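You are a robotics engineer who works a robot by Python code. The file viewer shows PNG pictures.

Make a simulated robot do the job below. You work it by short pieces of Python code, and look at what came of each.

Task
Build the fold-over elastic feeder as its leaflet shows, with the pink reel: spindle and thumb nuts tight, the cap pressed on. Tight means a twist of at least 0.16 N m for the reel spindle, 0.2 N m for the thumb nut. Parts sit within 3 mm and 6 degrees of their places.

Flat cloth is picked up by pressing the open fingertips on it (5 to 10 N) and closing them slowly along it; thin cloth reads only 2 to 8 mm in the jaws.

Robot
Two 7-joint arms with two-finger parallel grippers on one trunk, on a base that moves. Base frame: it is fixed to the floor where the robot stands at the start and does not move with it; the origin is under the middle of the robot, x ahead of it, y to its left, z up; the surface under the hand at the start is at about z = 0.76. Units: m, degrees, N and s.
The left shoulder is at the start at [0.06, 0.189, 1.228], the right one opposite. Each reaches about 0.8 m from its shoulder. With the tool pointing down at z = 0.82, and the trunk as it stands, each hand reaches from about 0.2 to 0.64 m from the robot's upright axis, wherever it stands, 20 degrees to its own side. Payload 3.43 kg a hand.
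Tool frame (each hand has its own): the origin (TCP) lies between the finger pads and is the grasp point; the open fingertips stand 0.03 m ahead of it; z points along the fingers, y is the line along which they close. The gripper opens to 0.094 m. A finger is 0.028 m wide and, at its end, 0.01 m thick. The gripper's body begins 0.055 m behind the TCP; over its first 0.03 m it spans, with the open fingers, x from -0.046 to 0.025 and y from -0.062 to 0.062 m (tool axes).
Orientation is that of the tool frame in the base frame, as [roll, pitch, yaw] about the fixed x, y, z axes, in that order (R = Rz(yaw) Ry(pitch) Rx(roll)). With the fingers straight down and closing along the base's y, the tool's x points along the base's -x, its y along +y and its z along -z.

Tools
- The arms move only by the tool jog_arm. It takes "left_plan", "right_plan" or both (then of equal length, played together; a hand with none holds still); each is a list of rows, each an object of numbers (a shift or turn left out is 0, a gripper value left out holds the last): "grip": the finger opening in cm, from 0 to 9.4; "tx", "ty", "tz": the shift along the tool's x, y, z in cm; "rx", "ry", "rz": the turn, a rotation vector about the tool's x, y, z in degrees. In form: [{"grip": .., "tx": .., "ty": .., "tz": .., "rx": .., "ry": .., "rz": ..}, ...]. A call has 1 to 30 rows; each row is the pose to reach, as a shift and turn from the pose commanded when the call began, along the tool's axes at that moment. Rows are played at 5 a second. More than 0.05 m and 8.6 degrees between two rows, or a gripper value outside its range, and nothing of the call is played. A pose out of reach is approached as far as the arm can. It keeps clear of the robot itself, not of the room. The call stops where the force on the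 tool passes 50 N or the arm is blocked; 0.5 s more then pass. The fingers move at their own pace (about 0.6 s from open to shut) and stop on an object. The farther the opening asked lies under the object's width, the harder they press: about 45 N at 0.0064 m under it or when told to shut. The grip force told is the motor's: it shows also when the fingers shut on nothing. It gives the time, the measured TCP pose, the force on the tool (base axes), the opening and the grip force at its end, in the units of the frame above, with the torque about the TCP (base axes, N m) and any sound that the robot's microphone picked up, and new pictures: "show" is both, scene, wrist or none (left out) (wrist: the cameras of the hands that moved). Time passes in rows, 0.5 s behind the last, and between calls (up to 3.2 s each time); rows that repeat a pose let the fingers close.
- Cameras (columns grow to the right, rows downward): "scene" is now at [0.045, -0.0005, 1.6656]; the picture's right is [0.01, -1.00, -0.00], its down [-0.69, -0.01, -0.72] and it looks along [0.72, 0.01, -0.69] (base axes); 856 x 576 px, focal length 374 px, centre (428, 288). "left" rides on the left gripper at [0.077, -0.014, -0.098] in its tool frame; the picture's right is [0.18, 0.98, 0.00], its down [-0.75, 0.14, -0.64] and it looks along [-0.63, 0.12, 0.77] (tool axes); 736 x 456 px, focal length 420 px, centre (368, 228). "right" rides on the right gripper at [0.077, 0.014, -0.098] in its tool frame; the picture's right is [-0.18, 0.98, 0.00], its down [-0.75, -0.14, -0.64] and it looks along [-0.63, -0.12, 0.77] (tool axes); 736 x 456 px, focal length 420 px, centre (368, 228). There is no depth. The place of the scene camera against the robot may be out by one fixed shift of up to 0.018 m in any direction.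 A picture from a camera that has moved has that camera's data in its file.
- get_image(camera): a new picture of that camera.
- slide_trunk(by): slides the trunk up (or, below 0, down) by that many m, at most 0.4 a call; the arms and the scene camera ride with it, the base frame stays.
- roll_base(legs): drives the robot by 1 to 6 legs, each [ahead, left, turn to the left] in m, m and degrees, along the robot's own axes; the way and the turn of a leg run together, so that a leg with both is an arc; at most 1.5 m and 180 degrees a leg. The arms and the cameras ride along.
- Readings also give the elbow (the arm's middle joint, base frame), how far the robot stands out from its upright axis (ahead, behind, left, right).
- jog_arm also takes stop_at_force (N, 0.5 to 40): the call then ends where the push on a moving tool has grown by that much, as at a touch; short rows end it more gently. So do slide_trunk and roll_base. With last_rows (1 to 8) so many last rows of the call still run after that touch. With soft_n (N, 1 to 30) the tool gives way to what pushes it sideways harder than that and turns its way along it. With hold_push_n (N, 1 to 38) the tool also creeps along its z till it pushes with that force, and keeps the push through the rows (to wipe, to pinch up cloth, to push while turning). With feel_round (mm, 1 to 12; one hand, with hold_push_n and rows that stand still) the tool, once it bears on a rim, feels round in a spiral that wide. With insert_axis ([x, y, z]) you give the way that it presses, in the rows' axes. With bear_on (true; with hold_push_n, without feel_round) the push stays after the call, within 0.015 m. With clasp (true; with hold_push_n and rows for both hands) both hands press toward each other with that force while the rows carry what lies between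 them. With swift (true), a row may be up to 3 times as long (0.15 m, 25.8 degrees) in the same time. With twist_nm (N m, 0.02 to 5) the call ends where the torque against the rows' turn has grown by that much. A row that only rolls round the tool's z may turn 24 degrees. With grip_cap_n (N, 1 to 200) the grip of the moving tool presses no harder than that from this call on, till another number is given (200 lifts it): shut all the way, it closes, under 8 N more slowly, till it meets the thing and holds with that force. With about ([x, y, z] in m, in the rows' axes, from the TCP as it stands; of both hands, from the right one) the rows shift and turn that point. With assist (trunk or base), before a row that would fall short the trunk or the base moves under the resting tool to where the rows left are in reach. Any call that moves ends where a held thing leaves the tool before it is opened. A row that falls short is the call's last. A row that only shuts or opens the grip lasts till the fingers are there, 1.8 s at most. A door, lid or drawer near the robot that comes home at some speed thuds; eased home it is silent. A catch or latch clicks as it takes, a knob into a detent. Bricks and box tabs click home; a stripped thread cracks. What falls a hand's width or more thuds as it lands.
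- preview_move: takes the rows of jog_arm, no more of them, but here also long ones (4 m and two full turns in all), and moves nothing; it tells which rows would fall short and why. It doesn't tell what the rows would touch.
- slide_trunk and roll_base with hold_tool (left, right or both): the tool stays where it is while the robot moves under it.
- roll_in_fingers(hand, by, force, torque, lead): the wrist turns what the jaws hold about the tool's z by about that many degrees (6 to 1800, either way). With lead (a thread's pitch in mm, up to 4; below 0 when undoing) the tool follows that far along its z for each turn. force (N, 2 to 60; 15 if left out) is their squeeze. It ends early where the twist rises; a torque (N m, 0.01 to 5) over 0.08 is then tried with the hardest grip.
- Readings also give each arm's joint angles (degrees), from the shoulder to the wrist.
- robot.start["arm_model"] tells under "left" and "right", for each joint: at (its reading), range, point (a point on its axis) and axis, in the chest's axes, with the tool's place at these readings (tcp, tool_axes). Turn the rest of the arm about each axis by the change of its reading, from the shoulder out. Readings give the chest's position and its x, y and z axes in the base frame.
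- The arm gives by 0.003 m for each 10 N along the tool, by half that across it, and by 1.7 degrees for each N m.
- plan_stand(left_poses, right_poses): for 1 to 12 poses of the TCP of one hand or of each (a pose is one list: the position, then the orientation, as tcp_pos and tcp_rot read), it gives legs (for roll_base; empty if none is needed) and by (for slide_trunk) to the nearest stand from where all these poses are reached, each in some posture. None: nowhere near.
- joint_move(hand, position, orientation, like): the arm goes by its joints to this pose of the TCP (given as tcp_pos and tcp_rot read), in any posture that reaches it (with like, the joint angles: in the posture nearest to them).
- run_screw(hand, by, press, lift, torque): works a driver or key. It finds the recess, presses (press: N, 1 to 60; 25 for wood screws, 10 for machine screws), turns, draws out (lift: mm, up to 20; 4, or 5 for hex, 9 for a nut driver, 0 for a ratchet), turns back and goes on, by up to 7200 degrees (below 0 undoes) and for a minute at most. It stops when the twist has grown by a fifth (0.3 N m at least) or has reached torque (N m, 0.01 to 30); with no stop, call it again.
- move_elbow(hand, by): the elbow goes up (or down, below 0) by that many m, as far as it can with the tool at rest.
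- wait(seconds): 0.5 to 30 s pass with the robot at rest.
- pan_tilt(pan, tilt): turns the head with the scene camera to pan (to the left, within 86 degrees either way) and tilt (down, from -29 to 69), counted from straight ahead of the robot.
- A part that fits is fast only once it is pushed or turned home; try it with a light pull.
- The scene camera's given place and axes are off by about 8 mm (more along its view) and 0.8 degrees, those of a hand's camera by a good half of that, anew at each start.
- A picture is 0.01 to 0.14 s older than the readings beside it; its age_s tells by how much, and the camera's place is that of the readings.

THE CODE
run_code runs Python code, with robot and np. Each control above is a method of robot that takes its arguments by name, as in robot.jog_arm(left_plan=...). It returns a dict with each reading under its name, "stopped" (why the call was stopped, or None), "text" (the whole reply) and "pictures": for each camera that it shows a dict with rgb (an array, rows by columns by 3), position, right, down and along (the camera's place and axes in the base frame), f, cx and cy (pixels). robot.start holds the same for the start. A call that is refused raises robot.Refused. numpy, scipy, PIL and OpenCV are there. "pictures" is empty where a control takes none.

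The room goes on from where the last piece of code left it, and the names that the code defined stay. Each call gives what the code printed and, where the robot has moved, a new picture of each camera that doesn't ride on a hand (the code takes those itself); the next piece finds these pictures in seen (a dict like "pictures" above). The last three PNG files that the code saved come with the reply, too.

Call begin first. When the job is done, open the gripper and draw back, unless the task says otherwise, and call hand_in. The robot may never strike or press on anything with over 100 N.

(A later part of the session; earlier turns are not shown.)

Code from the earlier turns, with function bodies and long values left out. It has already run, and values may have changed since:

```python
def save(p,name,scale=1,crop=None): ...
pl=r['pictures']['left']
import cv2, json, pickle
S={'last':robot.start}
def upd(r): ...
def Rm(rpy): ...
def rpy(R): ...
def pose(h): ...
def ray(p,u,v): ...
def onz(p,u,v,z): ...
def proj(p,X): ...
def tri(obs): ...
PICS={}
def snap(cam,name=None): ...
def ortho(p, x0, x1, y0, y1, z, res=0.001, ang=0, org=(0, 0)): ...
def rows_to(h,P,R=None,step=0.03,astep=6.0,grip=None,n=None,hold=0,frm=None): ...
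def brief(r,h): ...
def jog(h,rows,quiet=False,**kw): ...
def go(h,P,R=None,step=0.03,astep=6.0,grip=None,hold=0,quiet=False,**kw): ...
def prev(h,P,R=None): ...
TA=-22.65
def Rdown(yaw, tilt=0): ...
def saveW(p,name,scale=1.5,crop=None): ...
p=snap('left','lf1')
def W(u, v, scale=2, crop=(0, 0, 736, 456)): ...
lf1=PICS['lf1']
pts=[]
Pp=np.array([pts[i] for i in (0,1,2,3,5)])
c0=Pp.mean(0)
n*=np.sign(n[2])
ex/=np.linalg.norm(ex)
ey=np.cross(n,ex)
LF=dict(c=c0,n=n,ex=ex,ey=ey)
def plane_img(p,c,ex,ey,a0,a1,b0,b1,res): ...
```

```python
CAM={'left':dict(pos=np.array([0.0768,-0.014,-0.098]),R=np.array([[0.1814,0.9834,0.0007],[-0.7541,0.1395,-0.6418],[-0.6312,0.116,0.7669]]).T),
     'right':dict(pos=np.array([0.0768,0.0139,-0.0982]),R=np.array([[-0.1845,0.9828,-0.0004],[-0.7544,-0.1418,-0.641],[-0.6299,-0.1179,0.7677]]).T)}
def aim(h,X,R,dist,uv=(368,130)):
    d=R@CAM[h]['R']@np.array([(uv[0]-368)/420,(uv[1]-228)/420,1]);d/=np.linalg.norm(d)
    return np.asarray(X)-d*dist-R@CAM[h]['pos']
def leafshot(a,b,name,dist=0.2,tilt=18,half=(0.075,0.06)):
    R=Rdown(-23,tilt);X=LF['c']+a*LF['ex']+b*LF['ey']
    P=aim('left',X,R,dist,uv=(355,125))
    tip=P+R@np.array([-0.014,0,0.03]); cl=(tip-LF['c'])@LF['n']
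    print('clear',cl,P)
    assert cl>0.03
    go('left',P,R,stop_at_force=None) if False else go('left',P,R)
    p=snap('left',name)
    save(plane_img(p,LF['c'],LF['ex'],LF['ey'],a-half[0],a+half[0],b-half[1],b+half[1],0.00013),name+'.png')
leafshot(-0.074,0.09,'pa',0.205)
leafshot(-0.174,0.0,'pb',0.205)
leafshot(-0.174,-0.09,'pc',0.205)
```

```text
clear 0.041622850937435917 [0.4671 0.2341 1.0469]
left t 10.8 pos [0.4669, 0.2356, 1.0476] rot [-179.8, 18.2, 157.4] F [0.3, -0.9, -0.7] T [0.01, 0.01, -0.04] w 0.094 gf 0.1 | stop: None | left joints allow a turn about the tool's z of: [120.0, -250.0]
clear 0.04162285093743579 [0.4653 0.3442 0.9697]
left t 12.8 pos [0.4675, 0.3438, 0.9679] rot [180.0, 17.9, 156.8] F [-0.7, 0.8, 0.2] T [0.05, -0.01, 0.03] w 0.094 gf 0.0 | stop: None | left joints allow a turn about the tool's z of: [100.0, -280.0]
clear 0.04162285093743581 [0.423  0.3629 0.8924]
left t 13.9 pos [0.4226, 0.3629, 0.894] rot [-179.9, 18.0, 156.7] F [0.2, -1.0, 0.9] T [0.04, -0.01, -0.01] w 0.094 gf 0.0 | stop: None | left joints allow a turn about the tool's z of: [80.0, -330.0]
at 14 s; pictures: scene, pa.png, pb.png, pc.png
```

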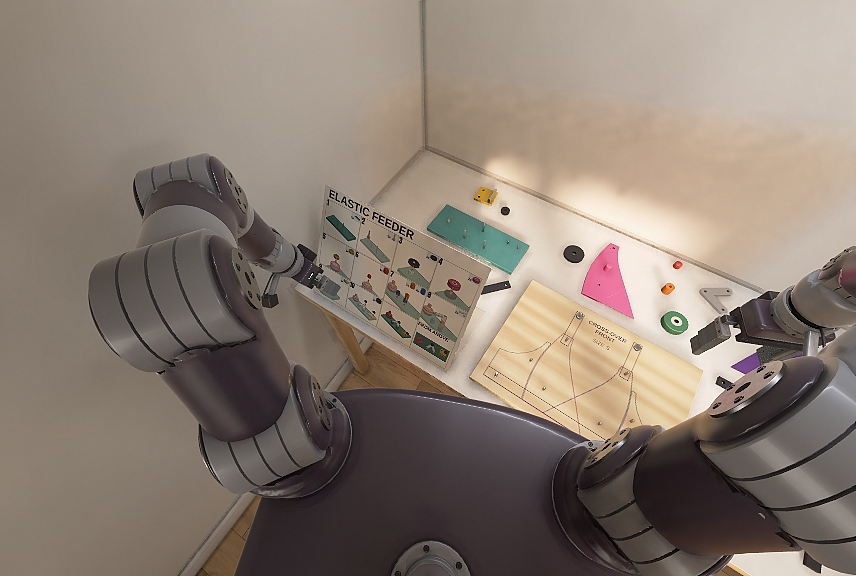

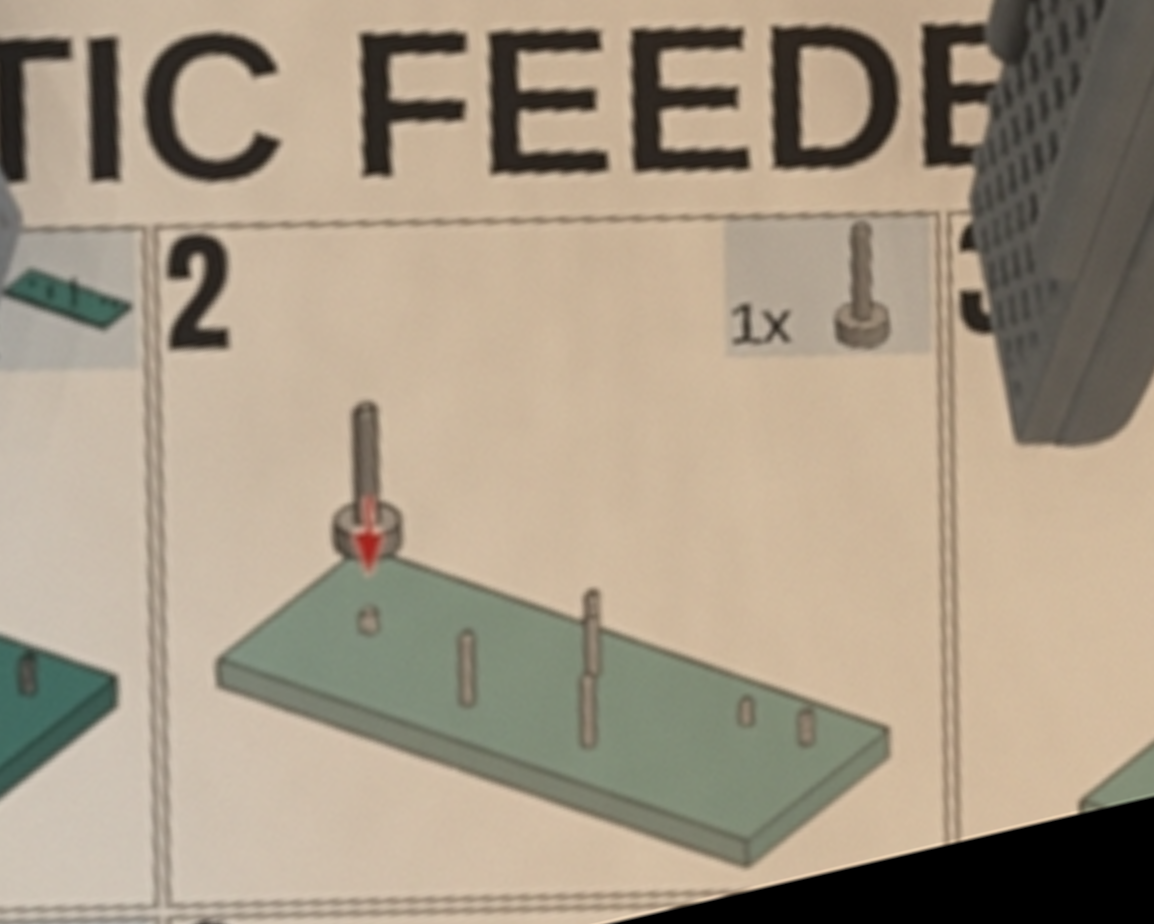

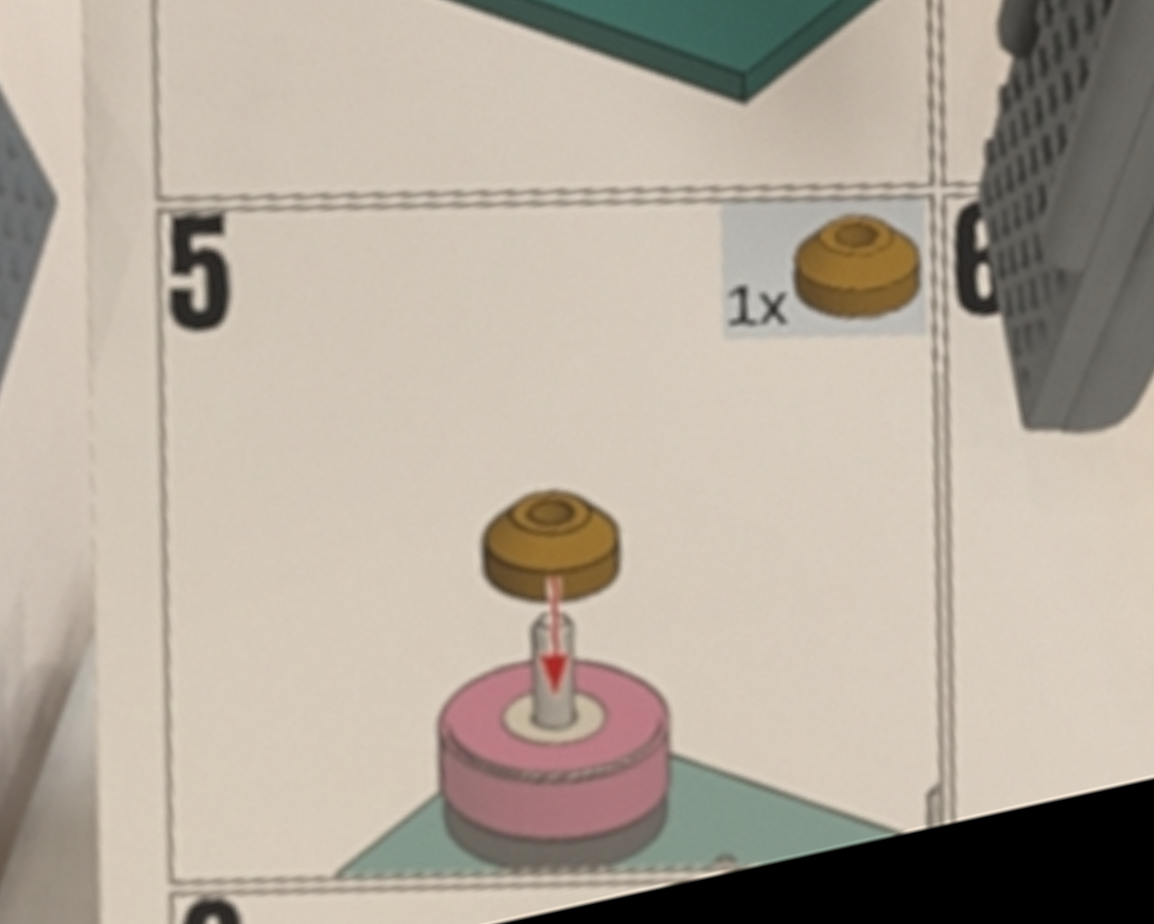

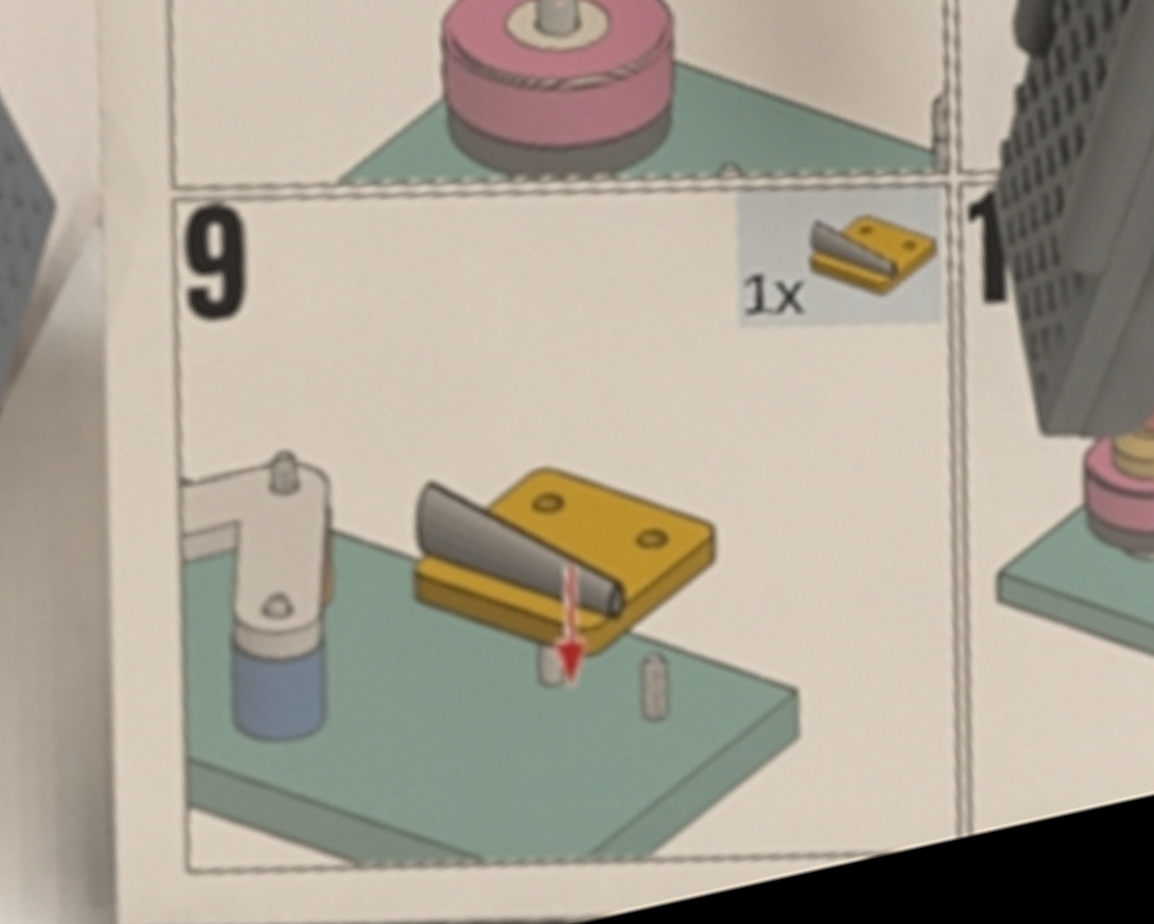

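```python
print(S['last']['left_elbow'],S['last']['stands out'],S['last']['left_joint angles'])
leafshot(-0.074,-0.09,'pd',0.205)
print(S['last']['left_elbow'])
leafshot(0.027,0.0,'pe',0.205)
print(S['last']['left_elbow'])
leafshot(0.127,0.0,'pf',0.205)
print(S['last']['left_elbow'])
```

```text
[0.2527, 0.3171, 1.3265] [0.466, 0.23, 0.434, 0.494] [33.3, 28.4, 64.9, 65.1, 53.6, 18.8, -107.3]
clear 0.04162285093743578 [0.3826 0.2715 0.8924]
left t 15.3 pos [0.3839, 0.2712, 0.892] rot [180.0, 17.8, 157.2] F [0.3, -0.1, 0.2] T [0.0, 0.0, -0.01] w 0.094 gf 0.0 | stop: None | left joints allow a turn about the tool's z of: [60.0, -360.0]
[0.2234, 0.2549, 1.3394]
clear 0.04162285093743587 [0.384  0.1604 0.9697]
left t 16.9 pos [0.3835, 0.1603, 0.9695] rot [179.6, 18.2, 157.3] F [-0.2, 0.5, -0.1] T [-0.01, 0.0, 0.01] w 0.094 gf 0.1 | stop: None | left joints allow a turn about the tool's z of: [110.0, -350.0]
[0.2036, 0.1869, 1.4103]
clear 0.041622850937435854 [0.3435 0.069  0.9697]
left t 18.4 pos [0.3433, 0.0686, 0.9712] rot [-179.8, 17.9, 156.9] F [-1.1, 0.7, 0.3] T [0.02, -0.03, 0.0] w 0.094 gf 0.1 | stop: None | left joints allow a turn about the tool's z of: [330.0, -330.0]
[0.1781, 0.1386, 1.4115]
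at 18 s; pictures: scene, pd.png, pe.png, pf.png
```

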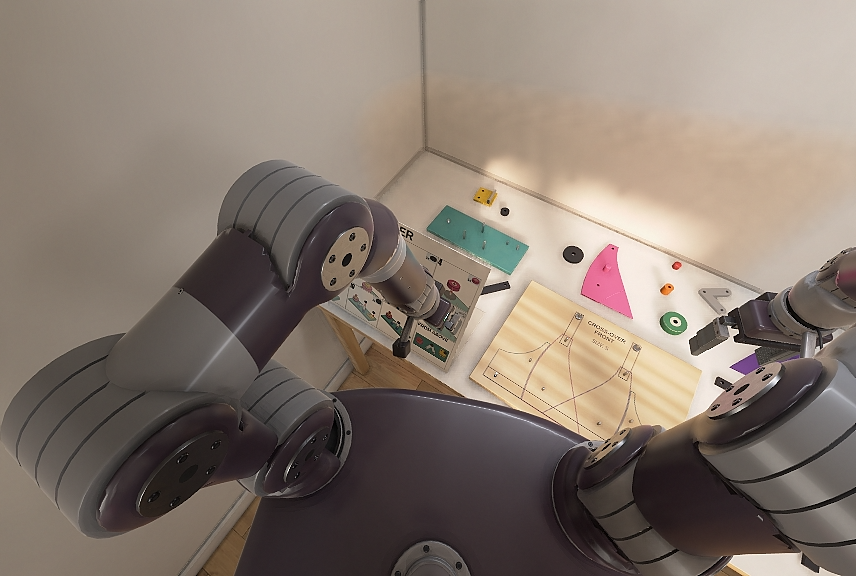

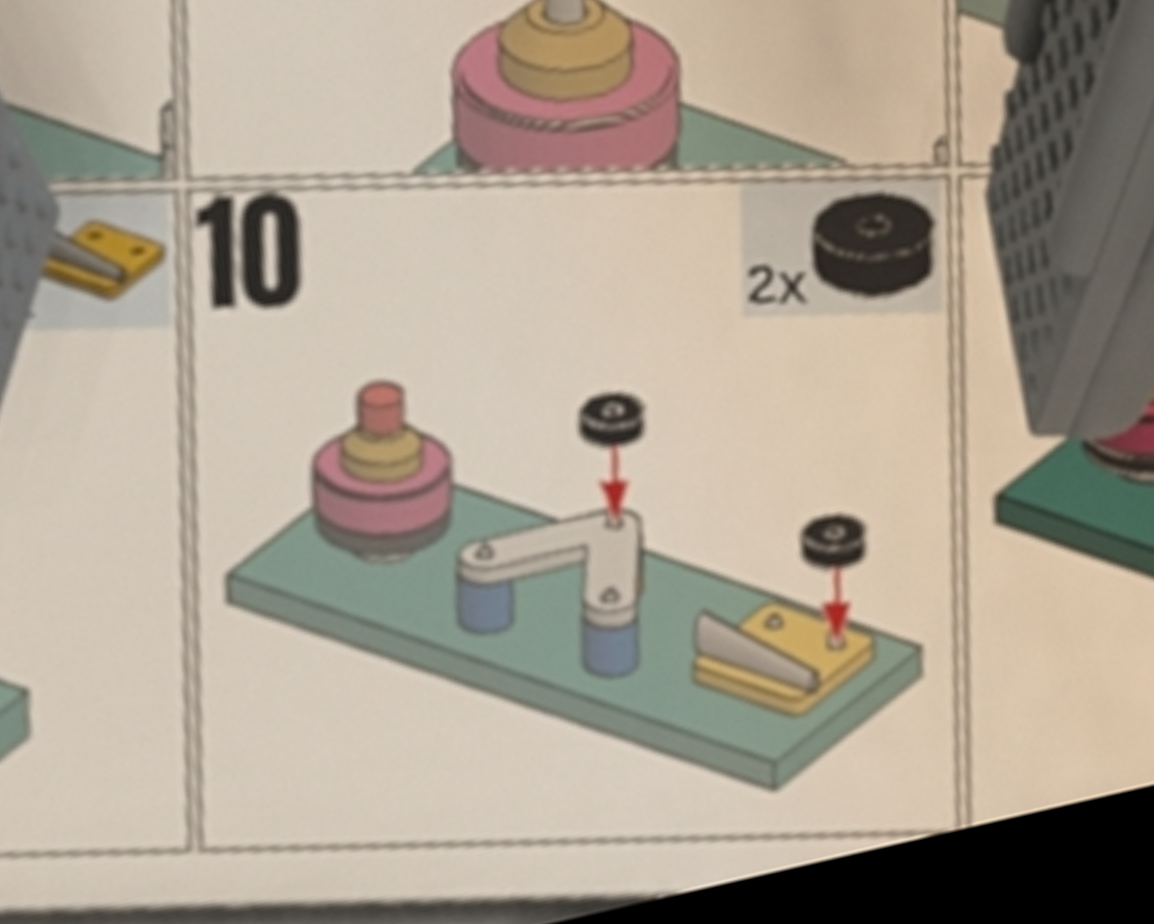

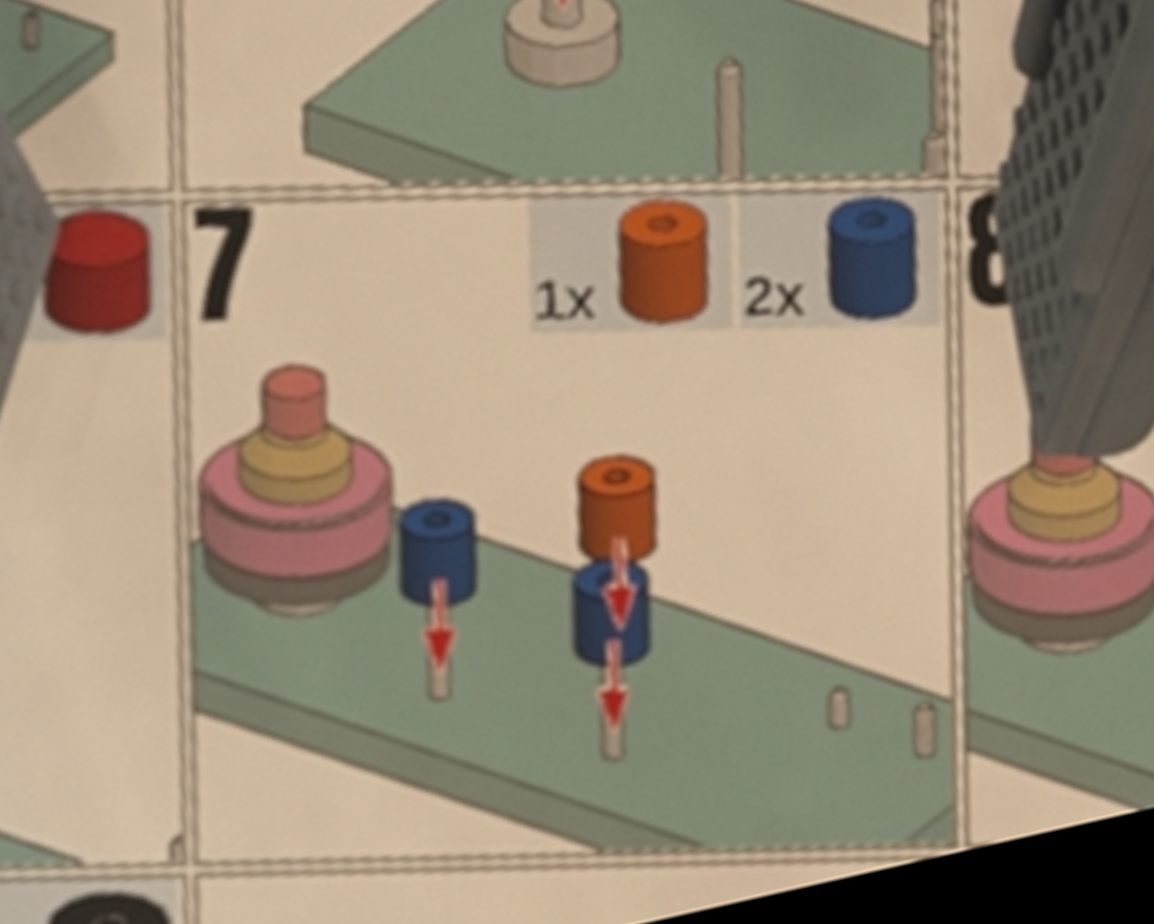

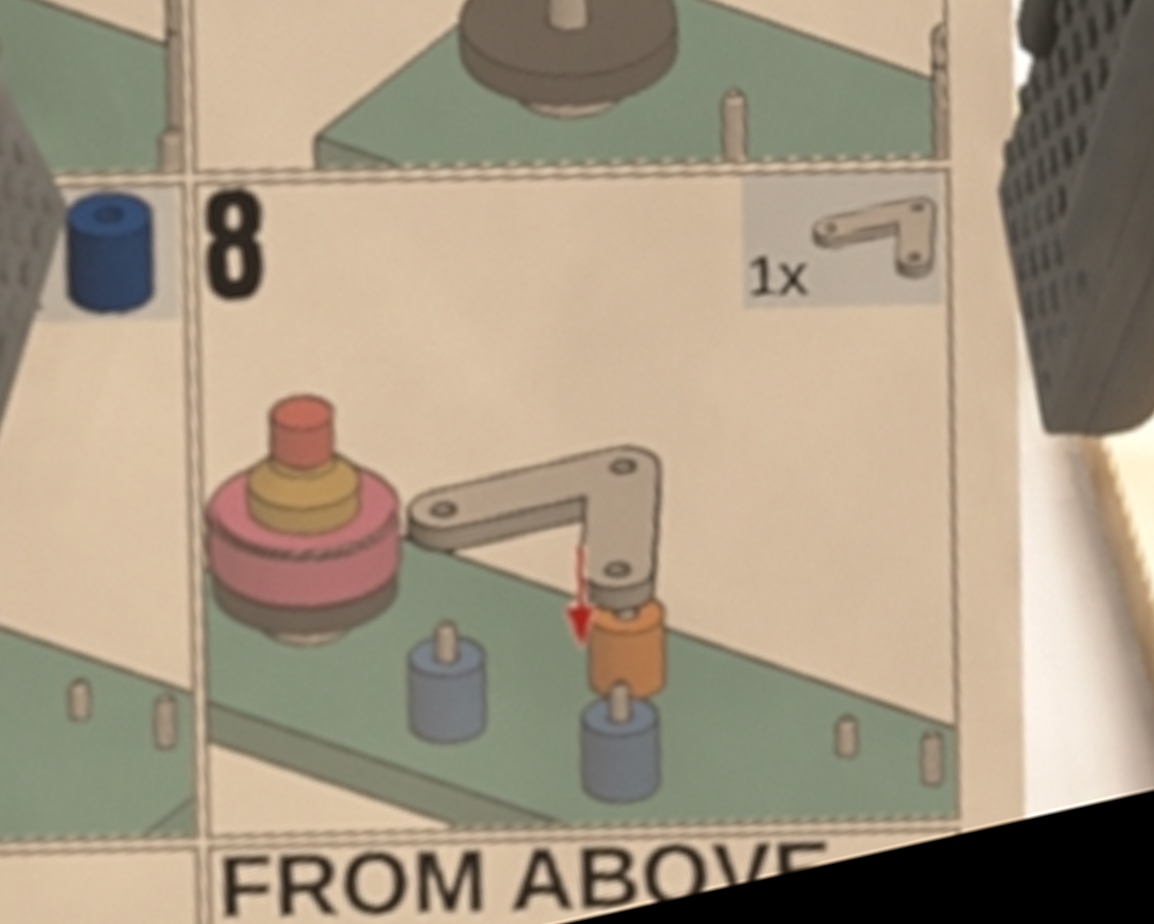

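```python
leafshot(0.127,-0.09,'pg',0.205)
leafshot(0.127,0.09,'ph',0.205)
leafshot(0.027,0.09,'pi',0.205)
print(S['last']['left_elbow'])
```

```text
clear 0.04162285093743587 [0.3013 0.0877 0.8924]
left t 19.2 pos [0.331, 0.0745, 0.9489] rot [-179.7, 17.9, 156.9] F [-0.4, -1.3, -0.2] T [0.01, -0.02, 0.01] w 0.094 gf 0.0 | stop: None | left hand out of reach, approached as far as the arm can: row 2 (row 2: joint 2, 3 at its end (1 is at the shoulder); short by 0.021 m and 0.0 degrees) ; left joints allow a turn about the tool's z of: [120.0, -330.0]
clear 0.0416228509374359 [0.3858 0.0503 1.0469]
left t 20.7 pos [0.3862, 0.0494, 1.0445] rot [180.0, 18.3, 156.8] F [0.2, 0.1, -0.4] T [0.03, -0.02, 0.01] w 0.094 gf 0.0 | stop: None | left joints allow a turn about the tool's z of: [330.0, -330.0]
clear 0.04162285093743591 [0.4262 0.1417 1.0469]
left t 22.0 pos [0.4253, 0.1434, 1.0472] rot [179.9, 17.8, 157.1] F [0.1, -0.2, 0.5] T [0.03, -0.03, 0.02] w 0.094 gf 0.0 | stop: None | left joints allow a turn about the tool's z of: [140.0, -280.0]
[0.2456, 0.1783, 1.488]
at 22 s; pictures: scene, pg.png, ph.png, pi.png
```

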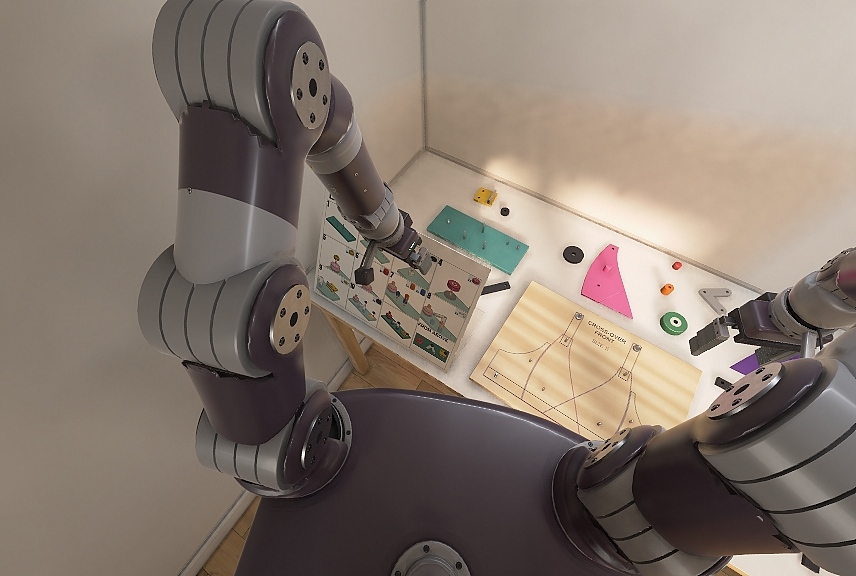

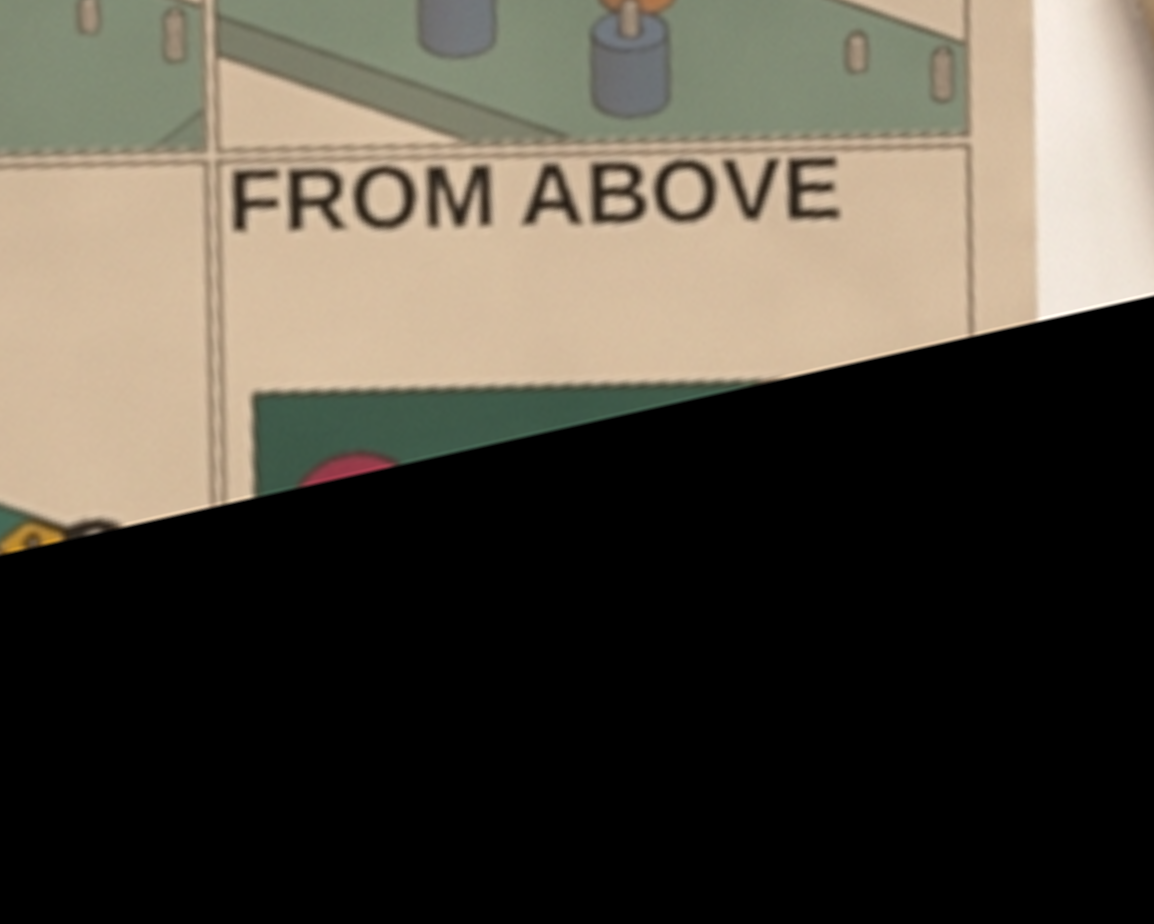

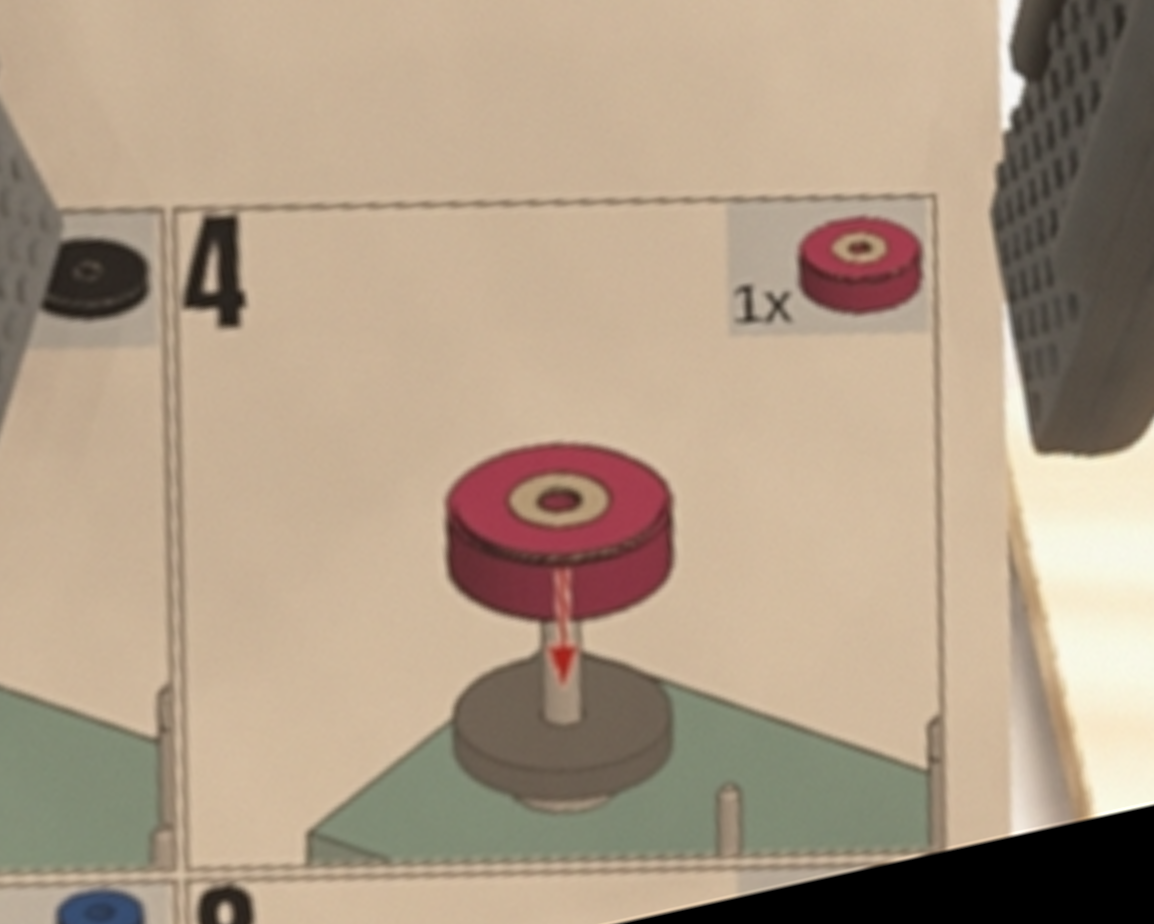

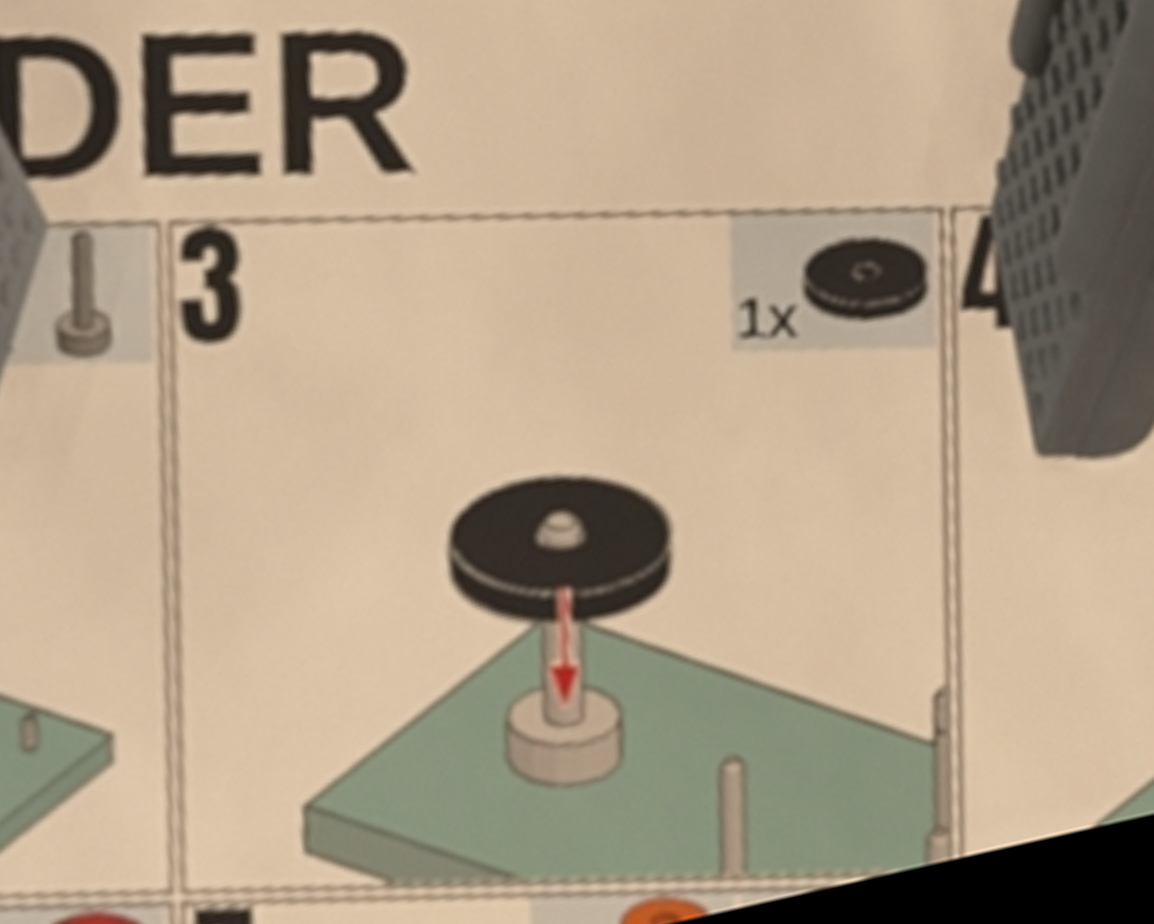

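```python
R=Rdown(-23,0)
X=LF['c']+0.09*LF['ex']-0.095*LF['ey']
P=aim('left',X,R,0.27,uv=(355,110));tip=P+R@np.array([-0.014,0,0.03]);print(P,(tip-LF['c'])@LF['n'])
go('left',[0.36,0.13,1.05],Rdown(-23,8))
go('left',P,R)
p=snap('left','pg2')
save(plane_img(p,LF['c'],LF['ex'],LF['ey'],-0.03,0.19,-0.15,-0.04,0.00015),'a.png')
go('left',[P[0],P[1],1.12],R)
go('left',[0.55,0.16,1.14],Rdown(-23,-15))
p=snap('left','behind1');saveW(p,'b.png',2)
```

```text
[0.3182 0.1187 0.9586] 0.0774865635261455
left t 23.1 pos [0.3618, 0.1301, 1.0504] rot [-179.9, 8.3, 157.0] F [0.2, -0.1, 0.1] T [0.0, 0.0, -0.02] w 0.094 gf 0.1 | stop: None | left joints allow a turn about the tool's z of: [150.0, -200.0]
left t 25.1 pos [0.3176, 0.1177, 0.9591] rot [179.8, -0.4, 157.0] F [0.3, 0.5, 0.2] T [0.0, -0.01, 0.0] w 0.094 gf 0.1 | stop: None | left joints allow a turn about the tool's z of: [320.0, -340.0]
left t 26.9 pos [0.3152, 0.119, 1.1206] rot [179.8, -0.2, 157.0] F [-0.2, -0.2, 0.7] T [-0.04, -0.03, -0.01] w 0.094 gf 0.0 | stop: None | left joints allow a turn about the tool's z of: [160.0, -180.0]
left t 28.4 pos [0.432, 0.1403, 1.1275] rot [-179.8, -6.9, 157.1] F [0.3, 0.3, 1.2] T [0.0, -0.05, -0.02] w 0.094 gf 0.0 | stop: None | left hand out of reach, approached as far as the arm can: row 5 (row 5: joint 3, 6 at its end (1 is at the shoulder); short by 0.031 m and 2.0 degrees) ; left joints allow a turn about the tool's z of: [160.0, -180.0]
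at 28 s; pictures: scene, a.png, b.png
```

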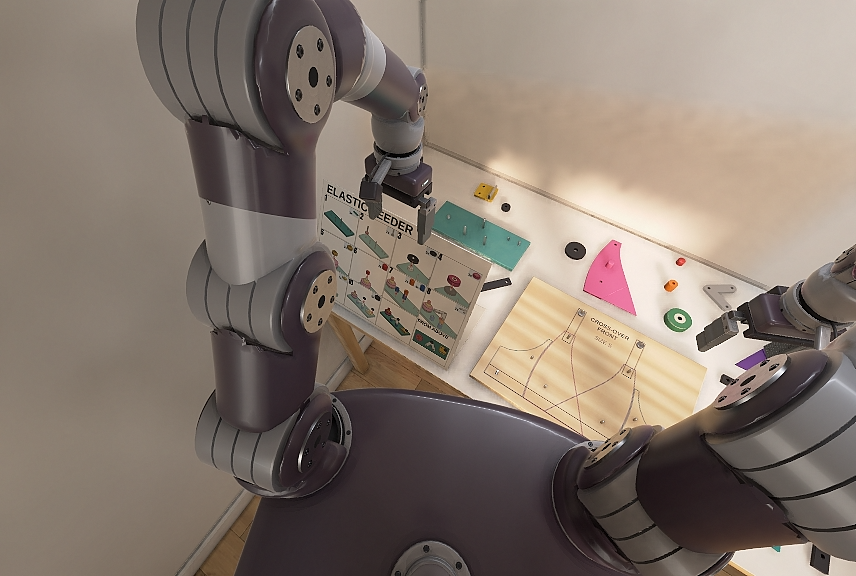

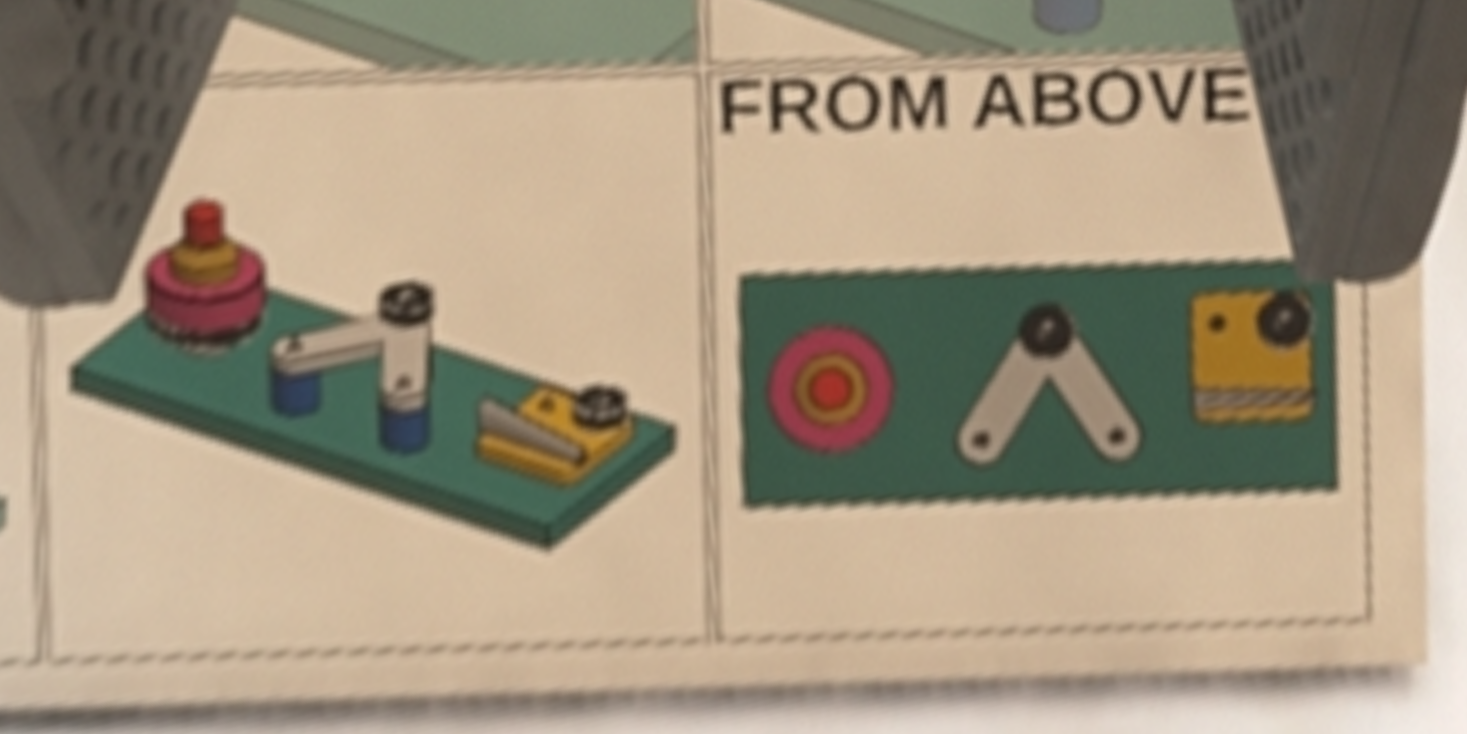

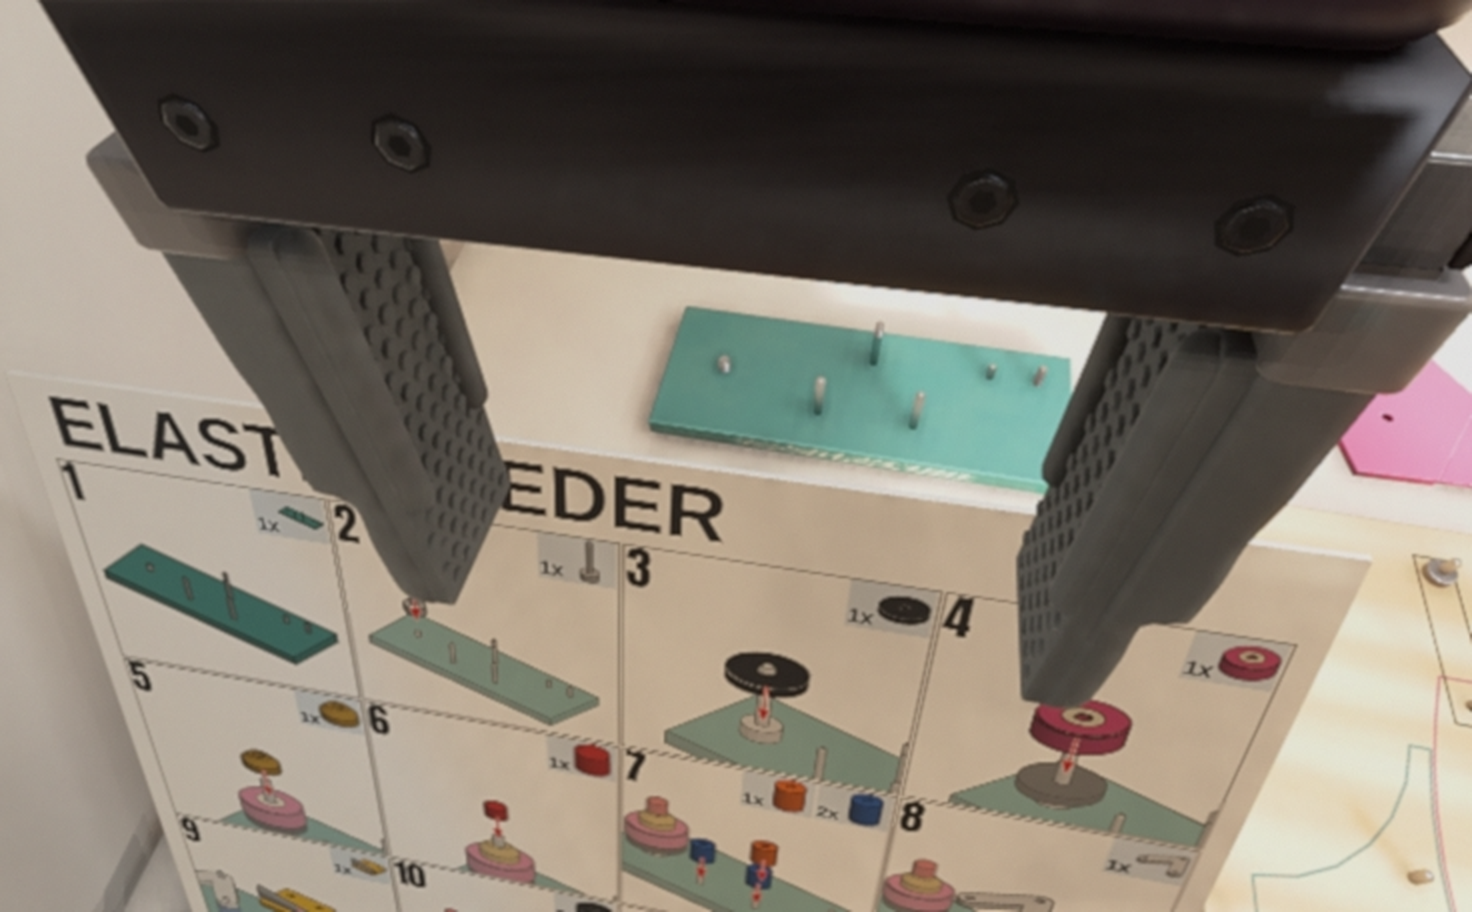

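```python
cT,sT=np.cos(np.radians(TA)),np.sin(np.radians(TA))
U=np.array([cT,sT,0]);V=np.array([-sT,cT,0]);Z=np.array([0,0,1.])
def T(u,v,z): return u*U+v*V+z*Z
def toT(X): X=np.asarray(X);return np.array([X@U,X@V,X[2]])
go('left',[0.36,0.16,1.12],Rdown(-10,0))
print(toT(pose('right')[0]))
go('right',T(0.42,-0.45,1.08),Rdown(-35,0))
p=snap('right','r1');saveW(p,'a.png',2)
go('right',T(0.30,-0.55,1.08),Rdown(-65,5))
p=snap('right','r2');saveW(p,'b.png',2)
go('right',T(0.33,-0.05,1.10),Rdown(-20,0))
r=upd(robot.pan_tilt(pan=-62,tilt=45)); PICS['s4']=r['pictures']['scene']; save(PICS['s4'],'c.png',1.8)
```

```text
left t 29.6 pos [0.3612, 0.1607, 1.1208] rot [179.9, 0.1, 169.9] F [0.7, -0.4, -0.5] T [-0.04, 0.04, 0.04] w 0.094 gf 0.0 | stop: None | left joints allow a turn about the tool's z of: [160.0, -170.0]
[ 0.4646 -0.2763  1.0639]
right t 32.1 pos [0.2135, -0.576, 1.0807] rot [-180.0, 0.2, 145.1] F [0.7, 1.2, 0.3] T [-0.02, 0.01, -0.03] w 0.0941 gf 0.0 | stop: None | right joints allow a turn about the tool's z of: [200.0, -130.0]
right t 34.5 pos [0.0657, -0.6225, 1.0811] rot [-179.9, 4.9, 115.0] F [-0.2, 0.1, -0.4] T [0.04, 0.02, 0.02] w 0.0941 gf 0.0 | stop: None | right joints allow a turn about the tool's z of: [200.0, -140.0]
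right t 39.2 pos [0.2856, -0.1742, 1.0996] rot [180.0, 0.1, 160.1] F [-0.1, 0.0, 0.3] T [0.01, 0.0, 0.01] w 0.0941 gf 0.0 | stop: None | right joints allow a turn about the tool's z of: [140.0, -190.0]
at 41 s; pictures: scene, a.png, b.png, c.png
```

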